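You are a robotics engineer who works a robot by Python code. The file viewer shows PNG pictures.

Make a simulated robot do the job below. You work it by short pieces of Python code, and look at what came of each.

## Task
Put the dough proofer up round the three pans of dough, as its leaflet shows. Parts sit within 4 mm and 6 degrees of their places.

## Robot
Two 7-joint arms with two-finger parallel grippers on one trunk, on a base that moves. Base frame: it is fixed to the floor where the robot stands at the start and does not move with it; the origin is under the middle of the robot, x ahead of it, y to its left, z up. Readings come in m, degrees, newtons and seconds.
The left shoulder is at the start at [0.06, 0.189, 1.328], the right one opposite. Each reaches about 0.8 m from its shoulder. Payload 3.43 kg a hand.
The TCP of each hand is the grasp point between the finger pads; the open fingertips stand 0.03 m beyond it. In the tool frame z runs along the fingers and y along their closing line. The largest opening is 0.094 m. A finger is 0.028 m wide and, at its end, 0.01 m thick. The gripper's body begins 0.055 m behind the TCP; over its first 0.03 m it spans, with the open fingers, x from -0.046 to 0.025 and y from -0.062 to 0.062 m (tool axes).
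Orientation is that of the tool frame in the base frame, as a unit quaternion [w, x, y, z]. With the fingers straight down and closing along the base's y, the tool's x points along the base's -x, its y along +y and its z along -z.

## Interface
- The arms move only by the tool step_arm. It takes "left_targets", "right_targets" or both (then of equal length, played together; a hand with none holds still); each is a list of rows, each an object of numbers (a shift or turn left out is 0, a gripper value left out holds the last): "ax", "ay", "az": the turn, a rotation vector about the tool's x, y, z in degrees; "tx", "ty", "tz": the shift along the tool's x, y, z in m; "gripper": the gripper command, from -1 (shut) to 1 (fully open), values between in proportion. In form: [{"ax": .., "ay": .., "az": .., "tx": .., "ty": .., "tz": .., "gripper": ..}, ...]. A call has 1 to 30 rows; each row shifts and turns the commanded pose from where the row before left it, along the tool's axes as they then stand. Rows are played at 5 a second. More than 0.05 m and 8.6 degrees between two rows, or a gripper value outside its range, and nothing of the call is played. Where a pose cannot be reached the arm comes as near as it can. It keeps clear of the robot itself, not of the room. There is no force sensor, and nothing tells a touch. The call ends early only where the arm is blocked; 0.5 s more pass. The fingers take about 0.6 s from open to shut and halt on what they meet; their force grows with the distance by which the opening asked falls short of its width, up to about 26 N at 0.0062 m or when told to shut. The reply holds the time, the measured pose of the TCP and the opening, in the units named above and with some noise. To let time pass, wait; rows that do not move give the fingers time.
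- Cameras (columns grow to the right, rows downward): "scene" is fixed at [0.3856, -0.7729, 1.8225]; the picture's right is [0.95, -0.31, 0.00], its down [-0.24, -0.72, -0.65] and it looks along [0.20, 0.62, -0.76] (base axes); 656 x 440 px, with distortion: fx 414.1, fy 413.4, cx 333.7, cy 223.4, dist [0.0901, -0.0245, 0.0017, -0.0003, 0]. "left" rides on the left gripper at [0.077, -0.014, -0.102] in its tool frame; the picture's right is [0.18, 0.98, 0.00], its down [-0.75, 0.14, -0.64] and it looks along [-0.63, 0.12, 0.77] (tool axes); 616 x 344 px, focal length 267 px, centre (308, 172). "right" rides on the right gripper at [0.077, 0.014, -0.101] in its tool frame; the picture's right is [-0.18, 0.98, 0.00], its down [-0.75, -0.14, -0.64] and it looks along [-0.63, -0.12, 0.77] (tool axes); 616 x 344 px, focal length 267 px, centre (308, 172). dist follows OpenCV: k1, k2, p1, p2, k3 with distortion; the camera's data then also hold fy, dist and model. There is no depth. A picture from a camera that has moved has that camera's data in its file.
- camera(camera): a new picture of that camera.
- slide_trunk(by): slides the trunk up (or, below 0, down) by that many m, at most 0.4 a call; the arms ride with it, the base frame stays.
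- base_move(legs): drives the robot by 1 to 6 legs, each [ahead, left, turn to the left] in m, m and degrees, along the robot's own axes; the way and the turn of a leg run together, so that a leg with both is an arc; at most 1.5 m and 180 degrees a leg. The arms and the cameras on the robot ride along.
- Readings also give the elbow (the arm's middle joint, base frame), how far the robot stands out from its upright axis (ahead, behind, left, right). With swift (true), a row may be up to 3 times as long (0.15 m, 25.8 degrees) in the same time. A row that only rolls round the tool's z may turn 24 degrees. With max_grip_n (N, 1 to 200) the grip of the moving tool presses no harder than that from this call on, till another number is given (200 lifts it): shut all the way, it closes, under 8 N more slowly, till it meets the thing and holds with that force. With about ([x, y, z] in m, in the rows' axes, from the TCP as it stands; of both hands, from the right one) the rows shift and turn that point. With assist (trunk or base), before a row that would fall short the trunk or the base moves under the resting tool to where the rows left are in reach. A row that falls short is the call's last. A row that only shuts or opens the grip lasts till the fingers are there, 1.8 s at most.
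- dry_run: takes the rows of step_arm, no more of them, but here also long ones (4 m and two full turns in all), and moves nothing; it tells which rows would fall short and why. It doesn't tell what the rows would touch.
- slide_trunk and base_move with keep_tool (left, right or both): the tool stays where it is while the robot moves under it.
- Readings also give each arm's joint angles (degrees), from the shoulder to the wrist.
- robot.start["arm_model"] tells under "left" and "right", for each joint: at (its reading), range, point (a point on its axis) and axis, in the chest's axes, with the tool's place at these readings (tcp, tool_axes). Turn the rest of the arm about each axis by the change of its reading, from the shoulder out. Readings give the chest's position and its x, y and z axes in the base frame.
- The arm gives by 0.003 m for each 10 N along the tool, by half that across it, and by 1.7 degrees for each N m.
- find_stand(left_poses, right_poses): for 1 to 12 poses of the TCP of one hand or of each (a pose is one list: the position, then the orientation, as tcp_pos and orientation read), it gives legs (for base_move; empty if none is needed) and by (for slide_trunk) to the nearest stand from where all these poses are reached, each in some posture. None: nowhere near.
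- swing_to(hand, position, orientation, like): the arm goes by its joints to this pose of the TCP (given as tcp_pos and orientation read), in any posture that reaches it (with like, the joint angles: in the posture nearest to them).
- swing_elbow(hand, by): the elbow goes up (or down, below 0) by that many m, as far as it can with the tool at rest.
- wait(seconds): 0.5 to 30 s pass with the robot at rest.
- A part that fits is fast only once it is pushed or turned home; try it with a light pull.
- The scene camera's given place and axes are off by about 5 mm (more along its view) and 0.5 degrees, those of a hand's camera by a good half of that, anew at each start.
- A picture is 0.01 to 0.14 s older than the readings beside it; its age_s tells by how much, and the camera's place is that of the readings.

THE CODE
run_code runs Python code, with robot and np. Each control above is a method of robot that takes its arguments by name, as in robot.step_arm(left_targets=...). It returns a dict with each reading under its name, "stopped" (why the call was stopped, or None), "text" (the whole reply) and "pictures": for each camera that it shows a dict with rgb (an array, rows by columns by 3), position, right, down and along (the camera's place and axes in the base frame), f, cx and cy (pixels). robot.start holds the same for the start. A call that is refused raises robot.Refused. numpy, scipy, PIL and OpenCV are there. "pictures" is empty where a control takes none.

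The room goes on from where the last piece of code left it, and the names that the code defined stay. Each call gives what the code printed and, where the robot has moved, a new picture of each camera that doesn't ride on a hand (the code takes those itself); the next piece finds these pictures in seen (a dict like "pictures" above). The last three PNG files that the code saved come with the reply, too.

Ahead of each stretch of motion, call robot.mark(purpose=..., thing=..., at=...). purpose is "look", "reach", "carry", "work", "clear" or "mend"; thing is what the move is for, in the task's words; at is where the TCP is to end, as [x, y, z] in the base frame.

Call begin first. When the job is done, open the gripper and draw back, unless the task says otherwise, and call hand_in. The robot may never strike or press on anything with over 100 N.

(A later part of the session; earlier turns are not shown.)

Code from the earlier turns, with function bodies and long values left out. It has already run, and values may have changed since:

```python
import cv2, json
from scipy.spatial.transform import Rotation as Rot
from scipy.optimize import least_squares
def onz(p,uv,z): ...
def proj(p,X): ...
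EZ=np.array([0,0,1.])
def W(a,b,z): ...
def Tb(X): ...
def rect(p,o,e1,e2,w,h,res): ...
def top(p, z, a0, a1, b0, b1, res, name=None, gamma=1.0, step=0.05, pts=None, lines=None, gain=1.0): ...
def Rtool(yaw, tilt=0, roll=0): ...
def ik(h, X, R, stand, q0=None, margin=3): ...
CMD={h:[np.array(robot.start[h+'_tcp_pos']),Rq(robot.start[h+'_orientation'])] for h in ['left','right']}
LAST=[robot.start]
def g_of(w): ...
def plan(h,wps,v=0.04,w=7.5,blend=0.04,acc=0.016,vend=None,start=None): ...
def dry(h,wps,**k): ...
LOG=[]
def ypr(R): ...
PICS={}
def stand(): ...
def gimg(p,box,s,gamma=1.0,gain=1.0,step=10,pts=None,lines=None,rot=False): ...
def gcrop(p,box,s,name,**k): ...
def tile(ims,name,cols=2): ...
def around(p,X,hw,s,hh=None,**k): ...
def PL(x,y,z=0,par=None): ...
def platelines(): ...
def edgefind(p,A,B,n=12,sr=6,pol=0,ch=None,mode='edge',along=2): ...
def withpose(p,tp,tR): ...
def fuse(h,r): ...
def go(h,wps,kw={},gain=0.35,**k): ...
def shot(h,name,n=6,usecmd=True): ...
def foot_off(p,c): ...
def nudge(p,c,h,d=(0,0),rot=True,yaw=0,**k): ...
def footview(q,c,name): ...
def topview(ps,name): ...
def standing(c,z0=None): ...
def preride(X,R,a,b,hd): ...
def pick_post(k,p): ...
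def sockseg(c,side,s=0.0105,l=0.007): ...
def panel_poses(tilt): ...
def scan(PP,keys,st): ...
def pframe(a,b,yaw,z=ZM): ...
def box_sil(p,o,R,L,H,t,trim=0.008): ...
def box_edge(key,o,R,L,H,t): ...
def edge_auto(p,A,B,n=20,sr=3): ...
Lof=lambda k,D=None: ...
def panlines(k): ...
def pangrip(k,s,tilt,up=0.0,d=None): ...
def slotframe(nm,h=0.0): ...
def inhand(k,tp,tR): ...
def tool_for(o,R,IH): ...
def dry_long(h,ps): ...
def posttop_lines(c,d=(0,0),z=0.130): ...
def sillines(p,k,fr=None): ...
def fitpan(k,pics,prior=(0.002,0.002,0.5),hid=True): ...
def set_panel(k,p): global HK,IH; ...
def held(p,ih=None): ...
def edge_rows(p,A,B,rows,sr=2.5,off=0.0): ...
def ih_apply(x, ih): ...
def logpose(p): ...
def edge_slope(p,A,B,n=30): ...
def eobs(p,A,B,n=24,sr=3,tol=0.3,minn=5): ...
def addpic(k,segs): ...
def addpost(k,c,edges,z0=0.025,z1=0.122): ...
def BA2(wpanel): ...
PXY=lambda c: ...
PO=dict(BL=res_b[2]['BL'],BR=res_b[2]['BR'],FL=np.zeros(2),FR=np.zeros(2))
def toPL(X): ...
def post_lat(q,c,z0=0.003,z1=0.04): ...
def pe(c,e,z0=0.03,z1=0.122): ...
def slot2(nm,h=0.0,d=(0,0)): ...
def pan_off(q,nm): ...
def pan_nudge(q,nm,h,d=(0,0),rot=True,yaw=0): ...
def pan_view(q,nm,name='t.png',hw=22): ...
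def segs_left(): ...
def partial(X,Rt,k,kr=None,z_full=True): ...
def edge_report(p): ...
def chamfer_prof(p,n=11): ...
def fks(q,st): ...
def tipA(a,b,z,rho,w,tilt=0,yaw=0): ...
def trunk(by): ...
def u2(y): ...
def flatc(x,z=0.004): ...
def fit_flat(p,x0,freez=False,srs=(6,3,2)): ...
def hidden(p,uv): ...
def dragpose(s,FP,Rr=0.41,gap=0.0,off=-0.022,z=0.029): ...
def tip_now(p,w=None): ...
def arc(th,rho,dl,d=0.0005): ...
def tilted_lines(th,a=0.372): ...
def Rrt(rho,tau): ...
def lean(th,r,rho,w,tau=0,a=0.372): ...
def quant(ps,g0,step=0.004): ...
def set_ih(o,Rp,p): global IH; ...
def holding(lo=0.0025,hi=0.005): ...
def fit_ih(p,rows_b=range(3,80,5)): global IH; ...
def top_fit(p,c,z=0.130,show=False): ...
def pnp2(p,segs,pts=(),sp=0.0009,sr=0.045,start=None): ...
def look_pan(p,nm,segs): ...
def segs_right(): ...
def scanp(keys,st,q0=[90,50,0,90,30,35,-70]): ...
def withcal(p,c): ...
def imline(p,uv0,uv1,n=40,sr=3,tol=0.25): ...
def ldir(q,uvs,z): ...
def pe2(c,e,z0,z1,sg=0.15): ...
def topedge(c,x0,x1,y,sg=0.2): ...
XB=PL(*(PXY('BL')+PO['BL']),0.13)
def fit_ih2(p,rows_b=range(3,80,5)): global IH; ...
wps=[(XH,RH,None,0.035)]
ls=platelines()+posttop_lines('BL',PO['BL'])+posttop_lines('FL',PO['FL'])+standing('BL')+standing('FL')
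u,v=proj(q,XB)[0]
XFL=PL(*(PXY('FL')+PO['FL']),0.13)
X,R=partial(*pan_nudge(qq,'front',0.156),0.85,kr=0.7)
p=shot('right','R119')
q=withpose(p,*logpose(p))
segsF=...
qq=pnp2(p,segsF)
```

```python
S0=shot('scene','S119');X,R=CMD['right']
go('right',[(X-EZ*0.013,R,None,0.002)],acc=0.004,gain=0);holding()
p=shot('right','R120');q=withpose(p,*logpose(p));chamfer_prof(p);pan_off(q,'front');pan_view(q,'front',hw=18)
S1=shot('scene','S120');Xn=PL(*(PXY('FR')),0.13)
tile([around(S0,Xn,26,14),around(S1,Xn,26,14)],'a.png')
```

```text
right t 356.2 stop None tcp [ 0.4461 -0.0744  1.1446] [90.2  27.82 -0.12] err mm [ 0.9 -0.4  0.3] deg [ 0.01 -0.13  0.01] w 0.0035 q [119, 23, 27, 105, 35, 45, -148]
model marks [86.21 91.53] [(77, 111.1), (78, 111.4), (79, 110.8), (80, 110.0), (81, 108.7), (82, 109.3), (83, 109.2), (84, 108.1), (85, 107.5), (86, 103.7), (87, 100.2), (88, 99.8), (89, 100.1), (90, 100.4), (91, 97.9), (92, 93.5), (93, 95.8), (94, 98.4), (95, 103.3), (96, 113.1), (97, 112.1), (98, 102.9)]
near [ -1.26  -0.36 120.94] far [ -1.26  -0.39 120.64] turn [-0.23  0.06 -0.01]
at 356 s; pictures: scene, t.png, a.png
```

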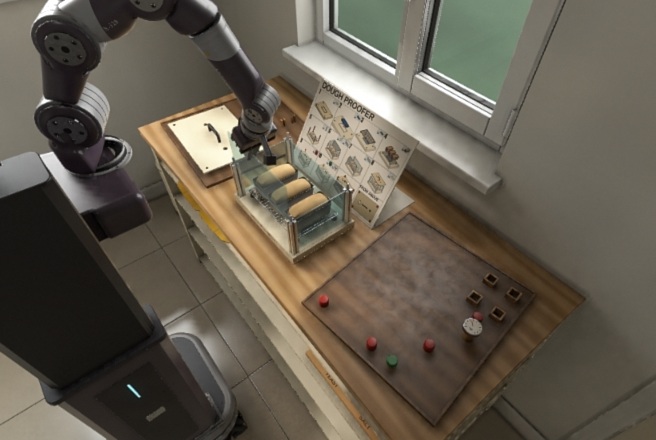

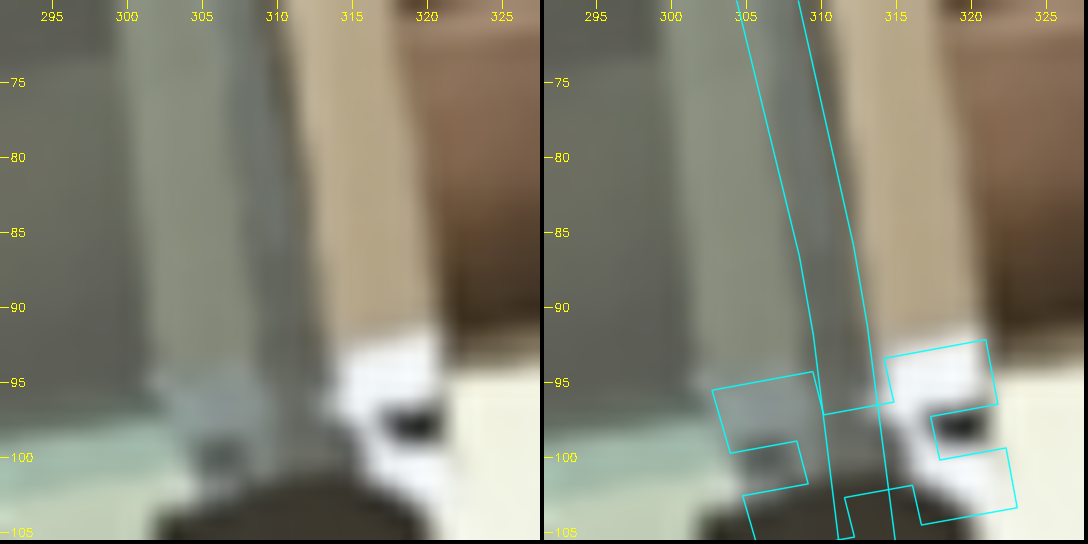

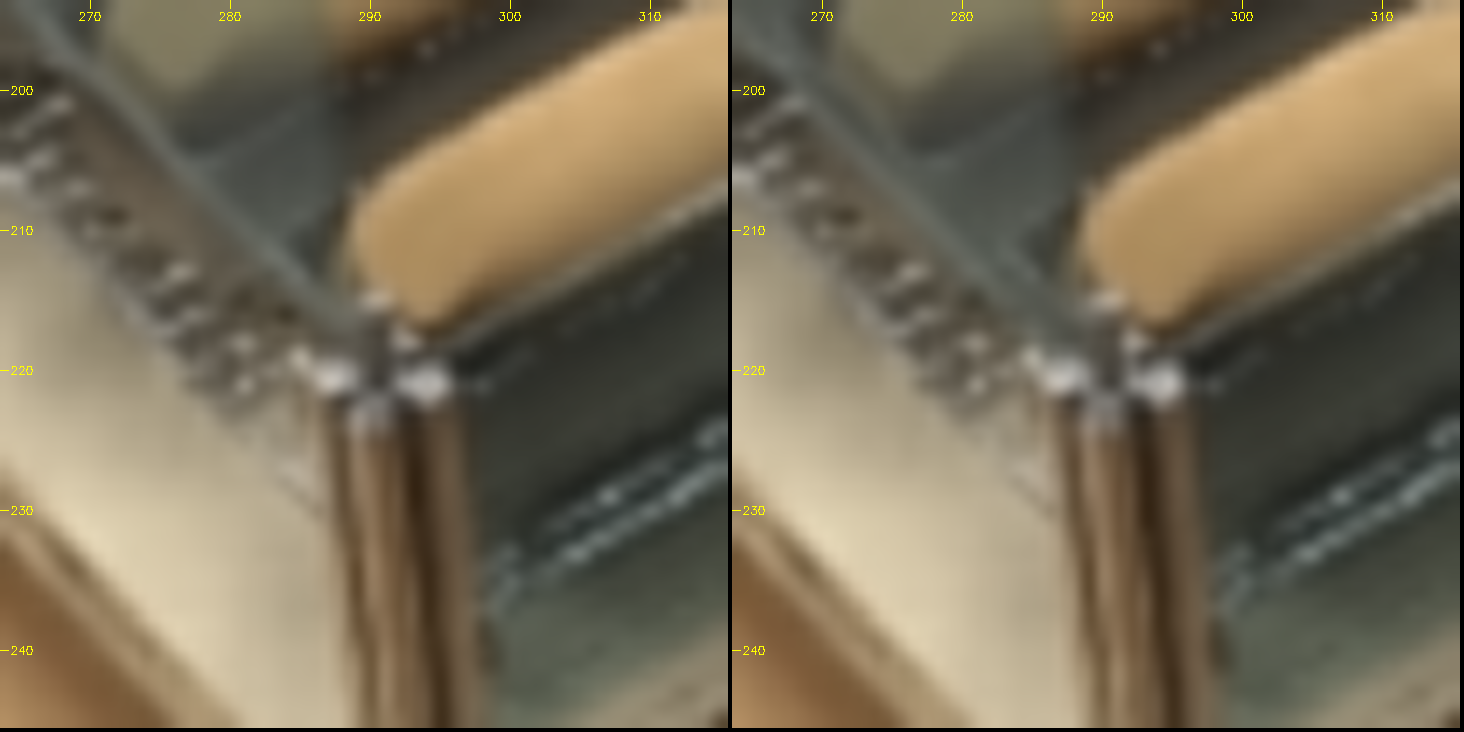

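```python
X,R=CMD['right']
wps=[(X-EZ*0.012,R,None,0.006),(X-EZ*0.113,R,None,0.014)]
dry_long('right',[(X-EZ*0.06,R),(X-EZ*0.123,R)])
go('right',wps,blend=0.001,acc=0.004,gain=0);holding()
p=shot('right','R121');q=withpose(p,*logpose(p));chamfer_prof(p);pan_off(q,'front');pan_view(q,'front',hw=22)
S2=shot('scene','S121');tile([around(S0,Xn,26,14),around(S2,Xn,26,14)],'b.png')
```

```text
every row is in reach
right t 359.1 stop None tcp [ 0.446  -0.0745  1.0323] [90.16 27.82 -0.06] err mm [ 0.8 -0.4  1. ] deg [ 0.01 -0.08  0.  ] w 0.0035 q [118, 40, 33, 95, 46, 35, -162]
model marks [86.21 91.53] [(77, 129.2), (78, 127.3), (79, 127.6), (80, 125.4), (81, 115.4), (82, 112.0), (83, 112.4), (84, 112.6), (85, 112.2), (86, 108.6), (87, 102.3), (88, 99.9), (89, 99.8), (90, 100.5), (91, 99.1), (92, 95.6), (93, 93.2), (94, 92.0), (95, 91.3), (96, 90.2), (97, 90.2), (98, 91.8)]
near [-1.29 -0.1   8.62] far [-1.29 -0.19  8.33] turn [-0.18  0.06 -0.02]
at 359 s; pictures: scene, t.png, b.png
```

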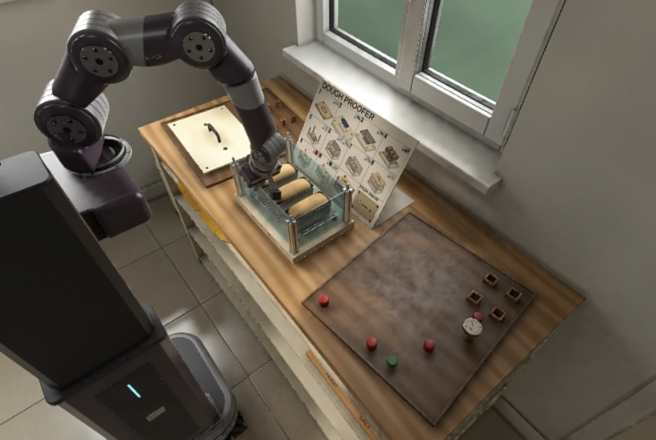

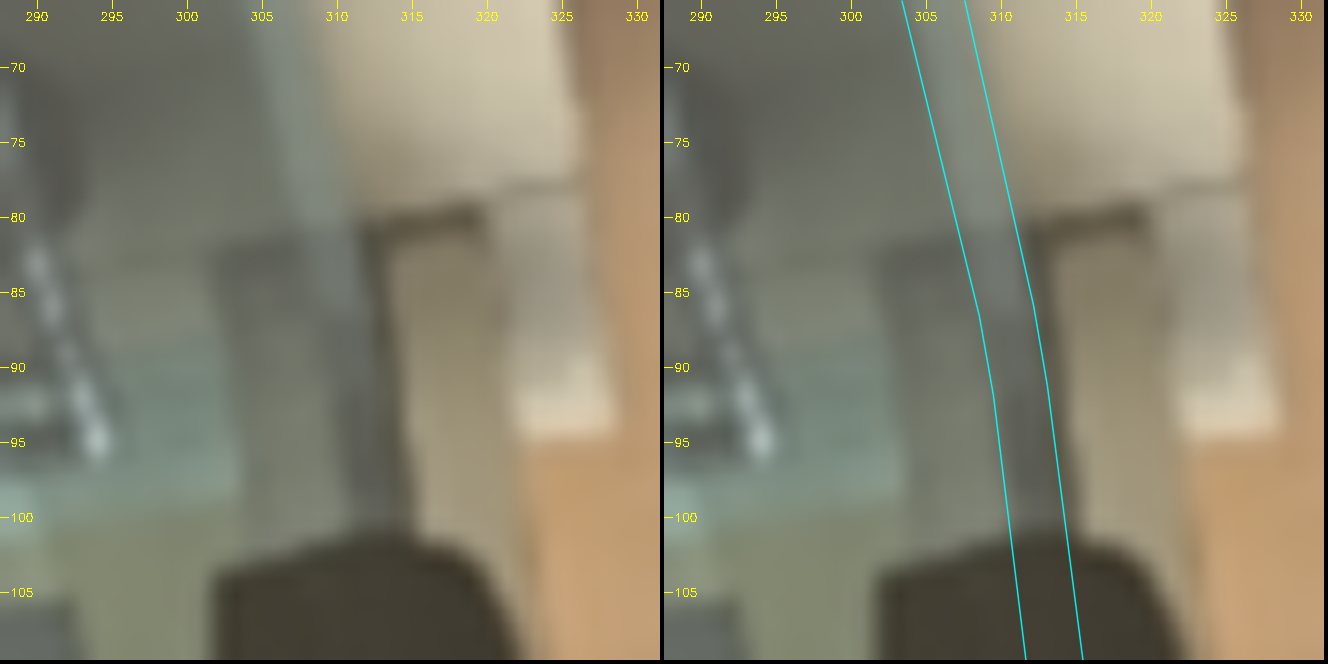

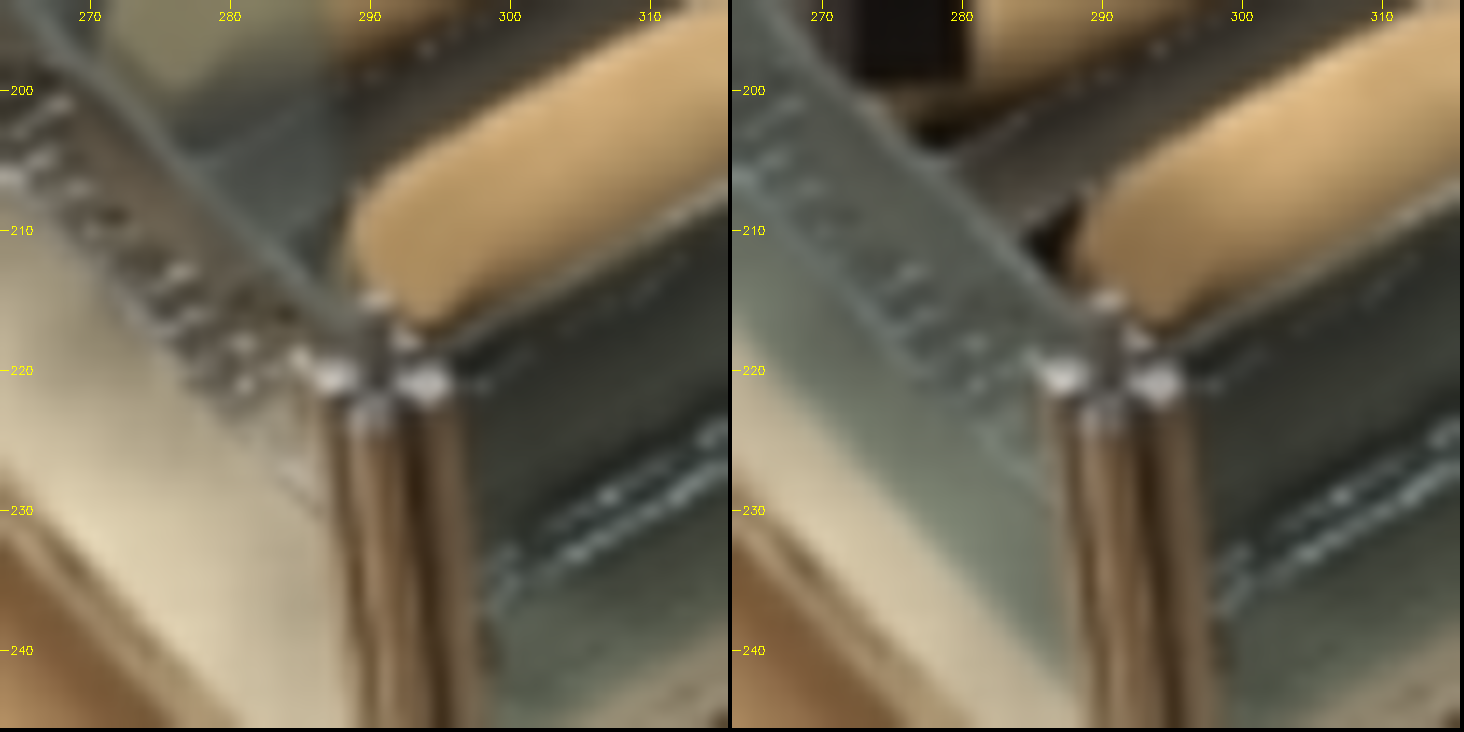

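```python
X,R=CMD['right']
go('right',[(X-EZ*0.0096,R,None,0.003)],acc=0.003,gain=0);holding()
p=shot('right','R122');q=withpose(p,*logpose(p));chamfer_prof(p);pan_off(q,'front');pan_view(q,'front',hw=22)
ims=[top(PICS[n],0.886,0.38,0.66,0.18,0.57,0.0007) for n in('R105','R106','R80','R77','R114','S117')]
tile(ims,'a.png',3)
```

```text
right t 360.2 stop None tcp [ 0.4445 -0.0743  1.0238] [90.3  27.71 -0.23] err mm [-0.7 -0.2  2.2] deg [-0.1  -0.23  0.06] w 0.0035 q [118, 41, 34, 94, 46, 34, -163]
model marks [86.21 91.53] [(77, 111.6), (78, 112.5), (79, 111.5), (80, 110.5), (81, 109.9), (82, 110.1), (83, 108.7), (84, 107.2), (85, 107.3), (86, 107.7), (87, 103.9), (88, 102.1), (89, 101.4), (90, 100.5), (91, 96.9), (92, 92.9), (93, 91.6), (94, 90.9), (95, 90.9), (96, 91.4), (97, 91.1), (98, 91.0)]
near [-1.38  0.81  0.46] far [-1.38  1.   -0.37] turn [-0.33  0.17  0.04]
at 360 s; pictures: scene, t.png, a.png
```

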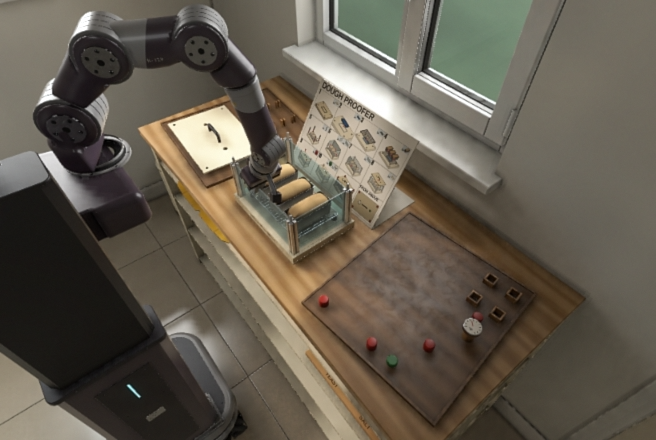

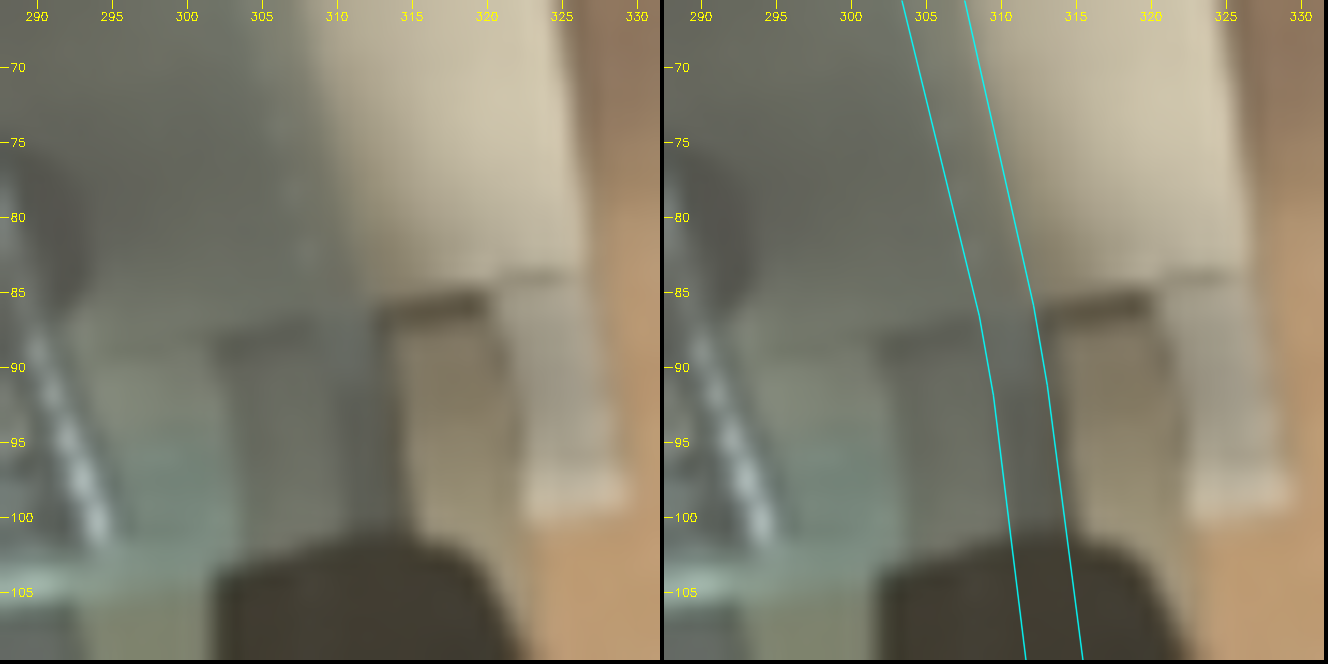

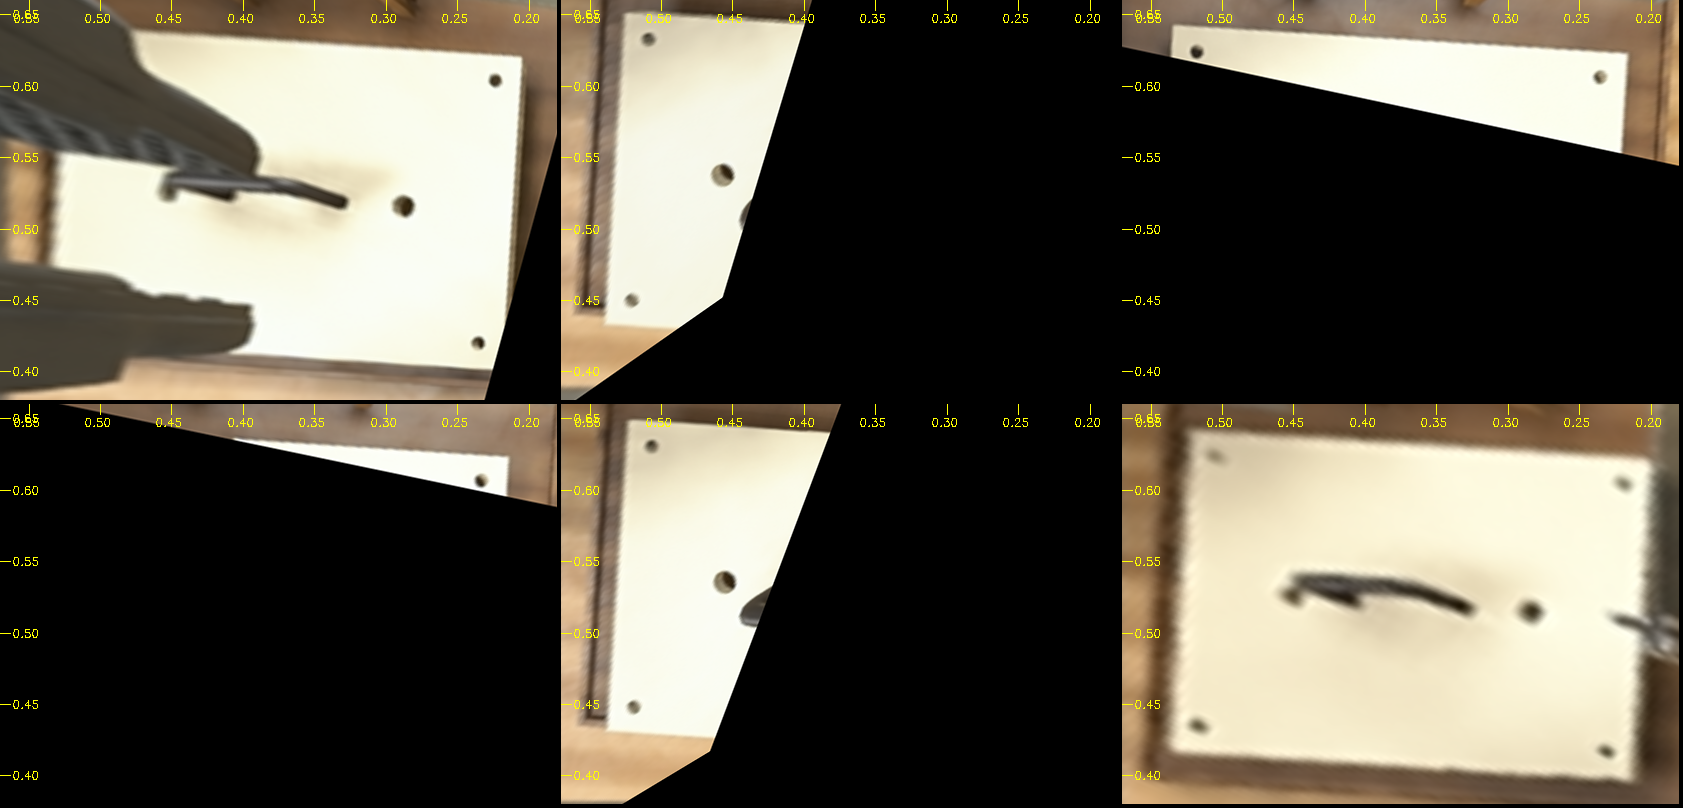

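```python
LID=dict(a=0.524,b=0.371,yaw=-3.7,z=0.880,hx=0.095,hy=0.145,c=0.087,rc=0.005,rp=0.0085,ex=0.113,ey=0.163)
def LP(x,y,z=0,L=None):
    L=L or LID;c,s=np.cos(np.radians(L['yaw'])),np.sin(np.radians(L['yaw']));return W(L['a']+c*x-s*y,L['b']+s*x+c*y,L['z']+z)
def holexy(k,L=None):
    L=L or LID
    return (0,L['c']*(1 if k=='CL' else -1),L['rp']) if k[0]=='C' else (L['hx']*(1 if k[0]=='B' else -1),L['hy']*(1 if k[1]=='L' else -1),L['rc'])
def rim(p,X,r,R=np.eye(3),sr=8):
    """contour of a dark hole in a bright face near X"""
    u0=proj(p,X)[0];ring=proj(p,[X+R@np.array([np.cos(t),np.sin(t),0])*r for t in np.linspace(0,6.28,24)]);hw=int(np.abs(ring-u0).max()+sr)
    H_,W_=p['rgb'].shape[:2];x0,y0=max(int(u0[0])-hw,0),max(int(u0[1])-hw,0);x1,y1=min(int(u0[0])+hw+1,W_),min(int(u0[1])+hw+1,H_)
    if x1-x0<8 or y1-y0<8: return None
    im=p['rgb'][y0:y1,x0:x1].astype(np.float32).mean(2);S_=8;big=cv2.resize(im,None,fx=S_,fy=S_,interpolation=cv2.INTER_CUBIC);bg=np.percentile(im,75)
    m=(big<bg*0.80).astype(np.uint8);cs,_=cv2.findContours(m,cv2.RETR_EXTERNAL,cv2.CHAIN_APPROX_NONE);A0=cv2.contourArea(ring.astype(np.float32));best=None
    for c in cs:
        P=(c[:,0]+0.5)/S_-0.5+[x0,y0];A=cv2.contourArea(c)/S_**2
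        if c.min()<1 or c[:,0,0].max()>m.shape[1]-2 or c[:,0,1].max()>m.shape[0]-2 or not 0.4<A/A0<2.5: continue
        d=np.linalg.norm(P.mean(0)-u0)
        if best is None or d<best[0]: best=(d,P[::max(len(P)//24,1)])
    return None if best is None else best[1]
HOB=[]
for n in('R105','R106','R107','R108','R114','R115','R116','R80','R77','R109','R110','R118','S117'):
    p=PICS[n]
    for k in('FL','FR','BL','BR','CL','CR'):
        x,y,r=holexy(k);X=LP(x,y);u=proj(p,X)[0]
        if 2<u[0]<614 and 2<u[1]<340 and (X-p['position'])@p['along']>0:
            P=rim(p,X,r)
            if P is not None: HOB.append((n,k,P))
print([(n,k) for n,k,P in HOB])
def fitlid(HOB,keys=('a','b','yaw','z','hx','hy','c','rc','rp'),sp=0.0009,sr=0.06,verbose=True):
    names=sorted({n for n,k,P in HOB});x0=np.r_[[LID[k] for k in keys],np.zeros(6*len(names))]
    base={n:(logpose(PICS[n]) if PICS[n]['cam']!='scene' else None) for n in names}
    def un(x):
        L=dict(LID);L.update(dict(zip(keys,x)));Q={}
        for i,n in enumerate(names):
            d=x[len(keys)+6*i:len(keys)+6*i+6]
            if base[n]: Q[n]=withpose(PICS[n],base[n][0]+d[:3],Rot.from_rotvec(d[3:]).as_matrix()@base[n][1])
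            else: Q[n]=dict(PICS[n]);Q[n]['position']=PICS[n]['position']+d[:3]*3
        return L,Q
    def res(x,det=False):
        L,Q=un(x);out=[];D=x[len(keys):].reshape(-1,6);out+=[D[:,:3].ravel()/sp,D[:,3:].ravel()/np.radians(sr)];rep=[]
        for n,k,P in HOB:
            hx,hy,r=holexy(k,L);C=LP(hx,hy,0,L);Xs=np.array([onz(Q[n],u,L['z']) for u in P])[:,:2]
            A=np.c_[2*(Xs-C[:2]),np.ones(len(Xs))];s=np.linalg.lstsq(A,((Xs-C[:2])**2).sum(1),rcond=None)[0];rr=np.sqrt(s[2]+s[0]**2+s[1]**2)
            e=proj(Q[n],C+np.r_[s[:2],0])[0]-proj(Q[n],C)[0];dist=np.linalg.norm(C-Q[n]['position'])
            out+=[e/0.3,[(rr-r)/(dist/267*0.5)]];rep.append((n,k,e.round(2).tolist(),round(rr*1000,2)))
        return rep if det else np.concatenate(out)
    s=least_squares(res,x0,x_scale=np.r_[[0.1 if k=='yaw' else 0.001 for k in keys],np.full(6*len(names),0.001)],loss='soft_l1')
    L,Q=un(s.x);LID.update({k:float(L[k]) for k in keys});sd=np.sqrt(np.diag(np.linalg.pinv(s.jac.T@s.jac)))
    print({k:(round(LID[k],4),round(float(e),4)) for k,e in zip(keys,sd)})
    if verbose:
        for r_ in res(s.x,True): print(r_)
    return Q
Q=fitlid(HOB)
```

```text
[('R105', 'FR'), ('R105', 'BR'), ('R105', 'CR'), ('R106', 'BL'), ('R106', 'CL'), ('R107', 'FL'), ('R107', 'BL'), ('R107', 'CL'), ('R108', 'FL'), ('R108', 'BL'), ('R108', 'CL'), ('R114', 'FL'), ('R114', 'BL'), ('R114', 'CL'), ('R115', 'FL'), ('R115', 'BL'), ('R115', 'CL'), ('R116', 'FL'), ('R116', 'BL'), ('R116', 'CL'), ('R80', 'BL'), ('R80', 'BR'), ('R77', 'BR'), ('R109', 'FR'), ('R109', 'BR'), ('R109', 'CR'), ('R110', 'FR'), ('R110', 'BR'), ('R110', 'CR'), ('R118', 'FR'), ('R118', 'BR'), ('S117', 'FL'), ('S117', 'FR'), ('S117', 'BL'), ('S117', 'BR'), ('S117', 'CR')]
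{'a': (0.5246, 0.0004), 'b': (0.3803, 0.0006), 'yaw': (-3.6889, 0.0594), 'z': (0.8768, 0.0006), 'hx': (0.0951, 0.0002), 'hy': (0.1449, 0.0003), 'c': (0.0849, 0.0003), 'rc': (0.0049, 0.0002), 'rp': (0.0083, 0.0003)}
('R105', 'FR', [-0.06, -0.08], np.float64(4.96))
('R105', 'BR', [0.13, -0.03], np.float64(5.01))
('R105', 'CR', [-0.05, 0.05], np.float64(8.19))
('R106', 'BL', [-0.01, 0.11], np.float64(5.03))
('R106', 'CL', [-0.03, -0.07], np.float64(8.29))
('R107', 'FL', [0.01, 0.01], np.float64(4.89))
('R107', 'BL', [0.07, 0.04], np.float64(5.11))
('R107', 'CL', [-0.02, 0.04], np.float64(8.37))
('R108', 'FL', [-0.03, 0.0], np.float64(4.72))
('R108', 'BL', [0.03, 0.1], np.float64(5.01))
('R108', 'CL', [0.0, 0.0], np.float64(8.31))
('R114', 'FL', [-0.04, 0.05], np.float64(4.77))
('R114', 'BL', [-0.08, 0.01], np.float64(4.91))
('R114', 'CL', [0.04, -0.02], np.float64(8.29))
('R115', 'FL', [0.1, 0.04], np.float64(4.82))
('R115', 'BL', [-0.2, -0.01], np.float64(4.91))
('R115', 'CL', [0.0, -0.05], np.float64(8.36))
('R116', 'FL', [0.09, -0.03], np.float64(4.83))
('R116', 'BL', [-0.15, 0.08], np.float64(5.04))
('R116', 'CL', [0.0, 0.03], np.float64(8.36))
('R80', 'BL', [-0.1, -0.07], np.float64(5.1))
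('R80', 'BR', [-0.01, 0.0], np.float64(4.76))
('R77', 'BR', [0.0, -0.09], np.float64(4.78))
('R109', 'FR', [-0.11, -0.01], np.float64(4.25))
('R109', 'BR', [-0.12, -0.03], np.float64(4.51))
('R109', 'CR', [0.12, -0.11], np.float64(7.96))
('R110', 'FR', [0.01, 0.03], np.float64(4.55))
('R110', 'BR', [0.08, 0.16], np.float64(4.52))
('R110', 'CR', [-0.08, -0.08], np.float64(7.66))
('R118', 'FR', [-0.1, -0.07], np.float64(4.48))
('R118', 'BR', [0.17, -0.1], np.float64(4.5))
('S117', 'FL', [-0.08, 0.14], np.float64(6.0))
('S117', 'FR', [0.02, -0.06], np.float64(5.5))
('S117', 'BL', [0.16, -0.01], np.float64(5.02))
('S117', 'BR', [-0.11, -0.01], np.float64(5.19))
('S117', 'CR', [0.01, -0.03], np.float64(8.95))
at 360 s; pictures: none, as the robot has not moved
```

```python
def lidlines(L=None,th=0.008):
    L=L or LID;out=[[LP(sx*L['ex'],sy*L['ey'],z,L) for sx,sy in[(1,1),(1,-1),(-1,-1),(-1,1),(1,1)]] for z in(0,-th)]
    return out
q=Q['R105']
gcrop(q,(140,0,440,170),6,'a.png',lines=lidlines())
# side view on the plane through the handle
def vplane(p,x,y0,y1,z0,z1,res):
    ex=LP(0,1)-LP(0,0);return rect(p,LP(x,y1,z1),-ex,-EZ,y1-y0,z1-z0,res)
ims=[]
for n in('R105','R109','R110','S117','R112','L81','R66'):
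    p=Q.get(n,PICS[n]);im=np.ascontiguousarray(np.clip(vplane(p,0,-0.07,0.07,-0.01,0.06,0.00025),0,255).astype(np.uint8))
    for y in np.arange(-0.06,0.061,0.02): x=int((0.07-y)/0.00025);cv2.line(im,(x,0),(x,12),(255,0,0),1);cv2.putText(im,f'{y*1000:.0f}',(x-10,24),0,0.4,(255,0,0),1)
    for z in np.arange(0,0.051,0.01): y=int((0.06-z)/0.00025);cv2.line(im,(0,y),(12,y),(255,0,0),1);cv2.putText(im,f'{z*1000:.0f}',(14,y+4),0,0.4,(255,0,0),1)
    cv2.putText(im,n,(250,270),0,0.6,(255,0,0),1);ims.append(im)
tile(ims,'b.png',3)
```

```text
at 360 s; pictures: a.png, b.png
```

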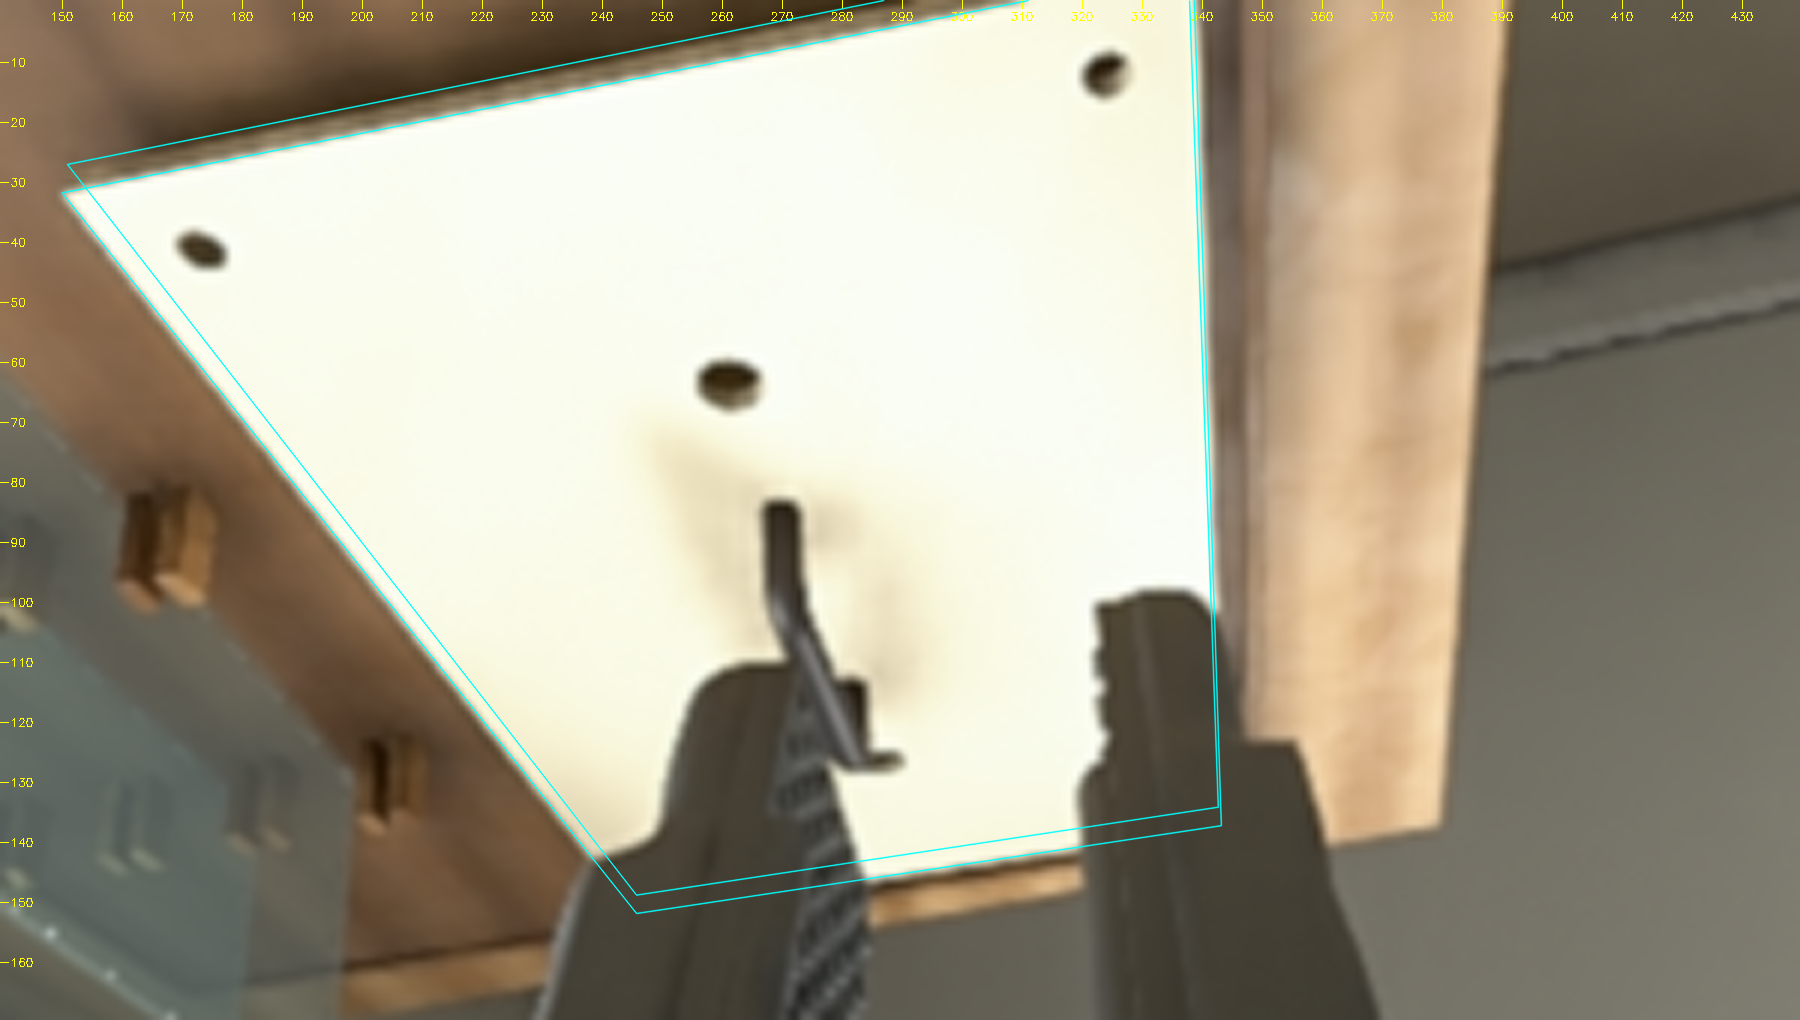

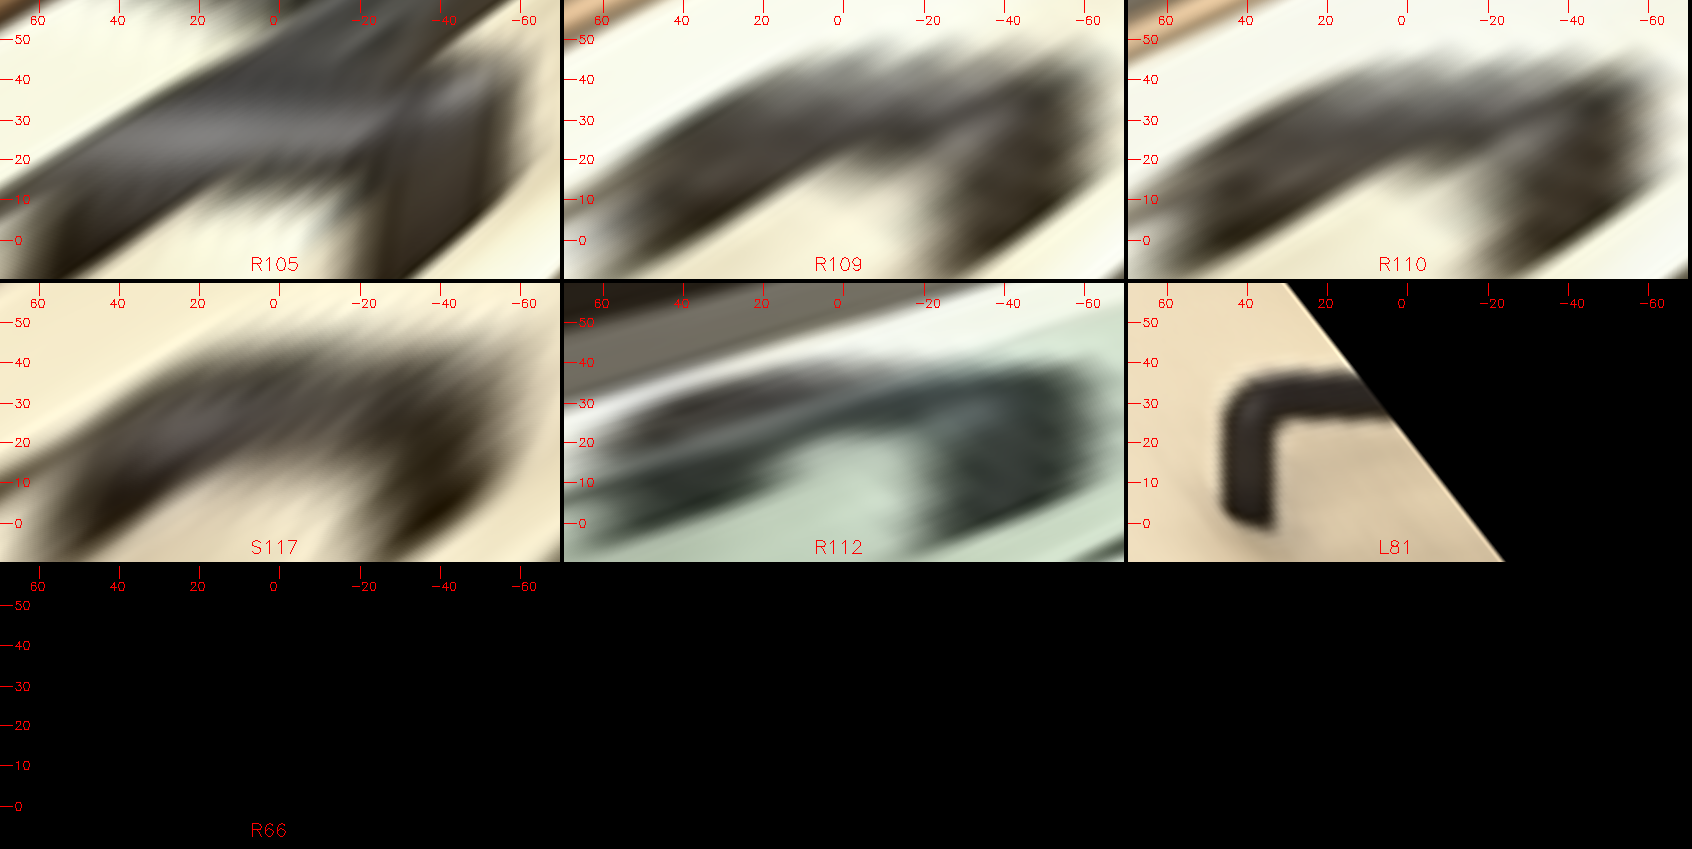

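```python
def handlelines(L=None,zb=0.030,r=0.0045):
    out=[]
    for dx,dz in[(r,0),(-r,0),(0,r),(0,-r)]: out.append([LP(dx,-0.032,zb+dz,L),LP(dx,0.032,zb+dz,L)])
    for y in(-0.04,0.04):
        for dx,dy in[(r,0),(-r,0)]: out.append([LP(dx,y+dy,0,L),LP(dx,y+dy,0.022,L)])
    return out
ims=[around(Q['R105'],LP(0,0,0.015),30,10,lines=handlelines()),around(PICS['R112'],LP(0,0,0.015),30,10,lines=handlelines()),around(PICS['L81'],LP(0,0.03,0.015),30,10,lines=handlelines()),
 around(Q['R105'],LP(0.09,-0.163,0),30,10),around(Q['R109'],LP(-0.1,-0.163,0),30,10),around(PICS['L81'],LP(-0.113,0.14,0),30,10,lines=lidlines())]
tile(ims,'a.png',3);gcrop(PICS['L81'],(0,0,616,344),2.5,'b.png')
```

```text
at 360 s; pictures: a.png, b.png
```

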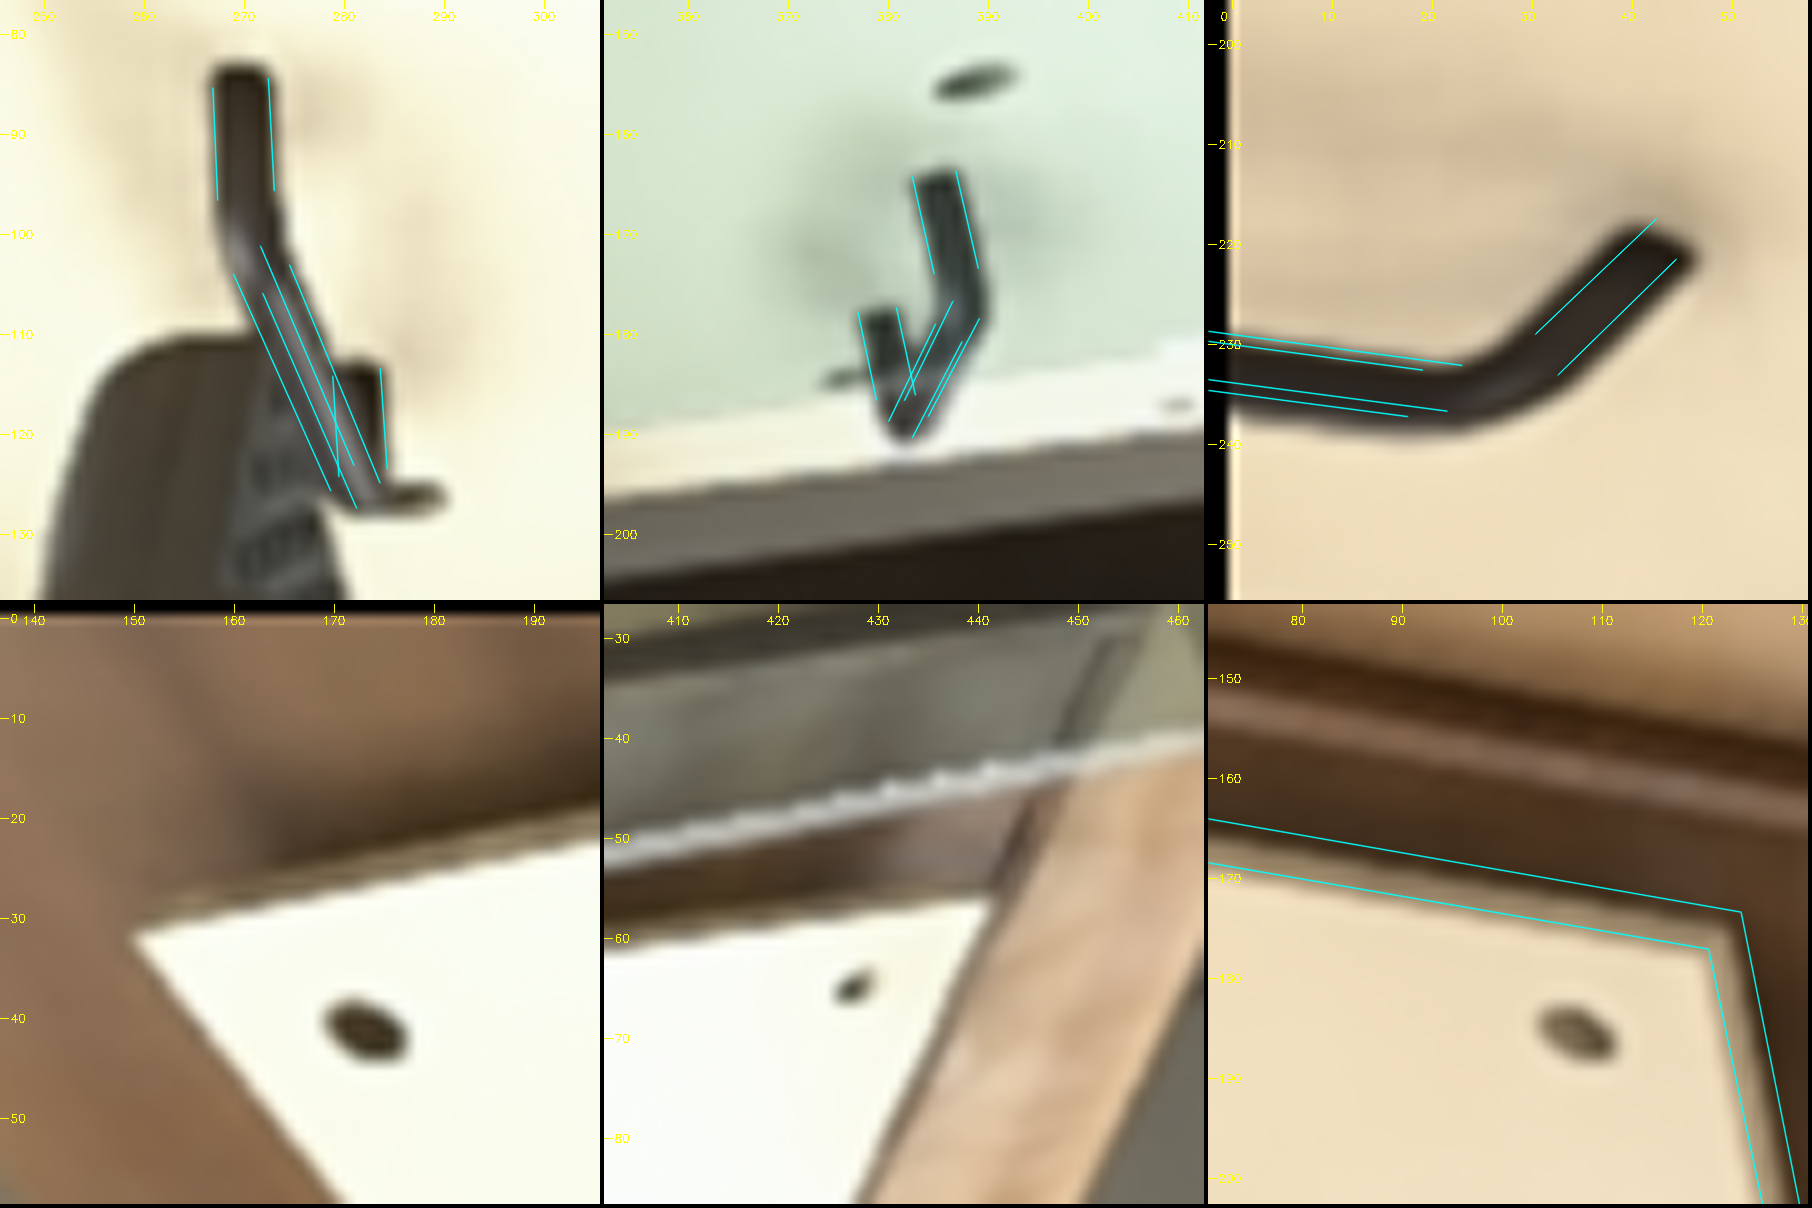

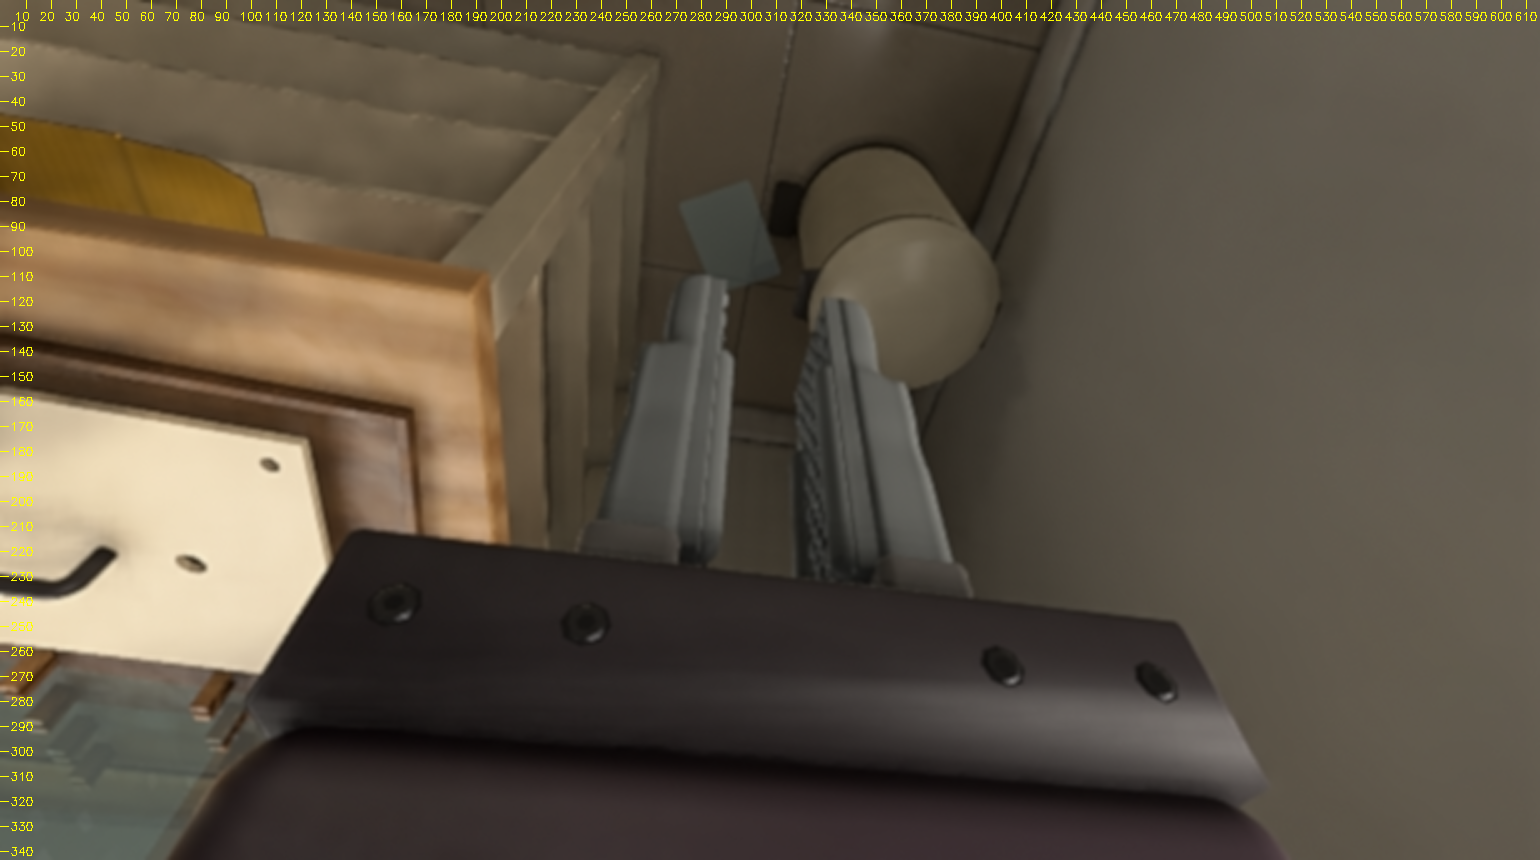

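```python
for i in range(5):
    r=robot.camera(camera='right');pp=r['pictures']['right'];print(np.round(pp['position'],5),r.get('right_tcp_pos'),r.get('time'))
print([k for k in r])
```

```text
[ 0.4697 -0.0257  1.0778] None None
[ 0.4697 -0.0257  1.0778] None None
[ 0.4697 -0.0257  1.0778] None None
[ 0.4697 -0.0257  1.0778] None None
[ 0.4697 -0.0257  1.0778] None None
['stopped', 'text', 'taken', 'pictures']
at 360 s; pictures: none, as the robot has not moved
```

```python
A=[]
for i in range(4):
    r=robot.wait(seconds=0.5);fuse('right',r);LAST[0]=r;l=LOG[-1];A.append(np.r_[Tb(l[1]),Tb(l[3])]);print((A[-1]*1000).round(1),ypr(l[2]),ypr(l[4]),r['right_joint angles'])
print(Tb(CMD['right'][0]))
print([ (Tb(l[1])*1000).round(1).tolist()+(Tb(l[3])*1000).round(1).tolist() for l in LOG[-5:-4]])
```

```text
[ 444.5  -74.6 1024.   444.7  -74.  1023.8] [90.24 27.75 -0.2 ] [90.32 27.77 -0.16] [118.5, 41.4, 33.4, 93.9, 46.4, 34.4, -162.8]
[ 444.4  -74.6 1024.   444.7  -74.  1023.8] [90.24 27.75 -0.19] [90.32 27.77 -0.16] [118.5, 41.4, 33.4, 93.9, 46.4, 34.4, -162.8]
[ 444.5  -74.7 1024.   444.6  -74.  1023.8] [90.24 27.75 -0.18] [90.32 27.77 -0.16] [118.5, 41.4, 33.4, 93.9, 46.4, 34.4, -162.7]
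[ 444.5  -74.7 1024.   444.6  -74.  1023.8] [90.23 27.75 -0.18] [90.32 27.77 -0.16] [118.5, 41.4, 33.4, 93.9, 46.4, 34.4, -162.7]
[ 0.4452 -0.074   1.0217]
[[444.5, -74.6, 1023.9, 444.6, -73.9, 1023.8]]
at 362 s; pictures: scene
```

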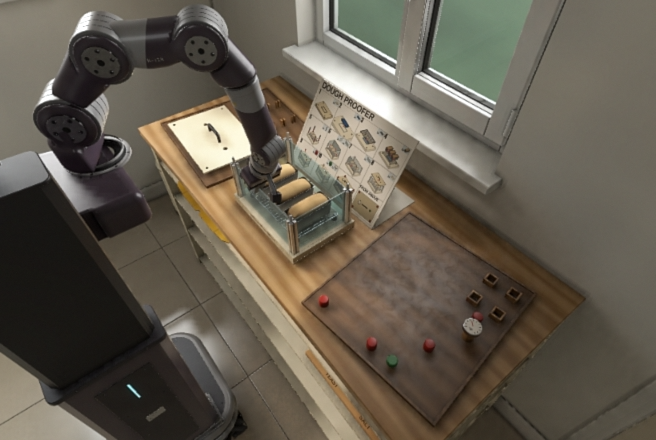

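```python
LID['t']=0.006
RL=Rtool(90+LID['yaw'],28);XL=LP(0,0,0.030)-RL[:,2]*0.017;print(Tb(XL))
X,R=CMD['right']
wpsL=[(X+EZ*0.085,R,None,0.025),(np.r_[XL[:2]*0.75+X[:2]*0.25,X[2]+0.085],RL,g_of(0.03),0.04),(XL+EZ*0.05,RL,None,0.035),(XL,RL,None,0.015)]
dry('right',wpsL,blend=[0.04,0.06,0.03])
st=tuple(stand())+(LAST[0]['chest position'][2],)
for w_ in wpsL: print(ik('right',w_[0],w_[1],st,[80,54,6,85,36,40,-110]))
for P_,R_,g in plan('right',wpsL,blend=[0.04,0.06,0.03]): print(Tb(P_).round(3),end=' ')
```

```text
[0.5241 0.3724 0.9218]
21 rows; every row is in reach
(array([ 119.,   35.,   18.,  109.,   40.,   39., -155.]), 0.0)
(array([  66.,   39.,   19.,   96.,   66.,   27., -123.]), 0.0)
(array([  55.,   72.,   12.,   68.,   65.,   24., -110.]), 0.0)
(array([  55.,   81.,   11.,   60.,   66.,   23., -112.]), 0.0)
[ 0.445 -0.074  1.033] [ 0.445 -0.074  1.056] [ 0.445 -0.072  1.081] [ 0.448 -0.058  1.101] [ 0.454 -0.023  1.107] [0.461 0.017 1.107] [0.468 0.056 1.107] [0.475 0.095 1.107] [0.482 0.135 1.107] [0.489 0.174 1.107] [0.496 0.213 1.106] [0.503 0.251 1.097] [0.508 0.281 1.079] [0.512 0.305 1.054] [0.516 0.327 1.027] [0.52  0.349 1.   ] [0.523 0.366 0.977] [0.524 0.371 0.961] [0.524 0.372 0.946] [0.524 0.372 0.932] [0.524 0.372 0.922]
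at 362 s; pictures: scene
```

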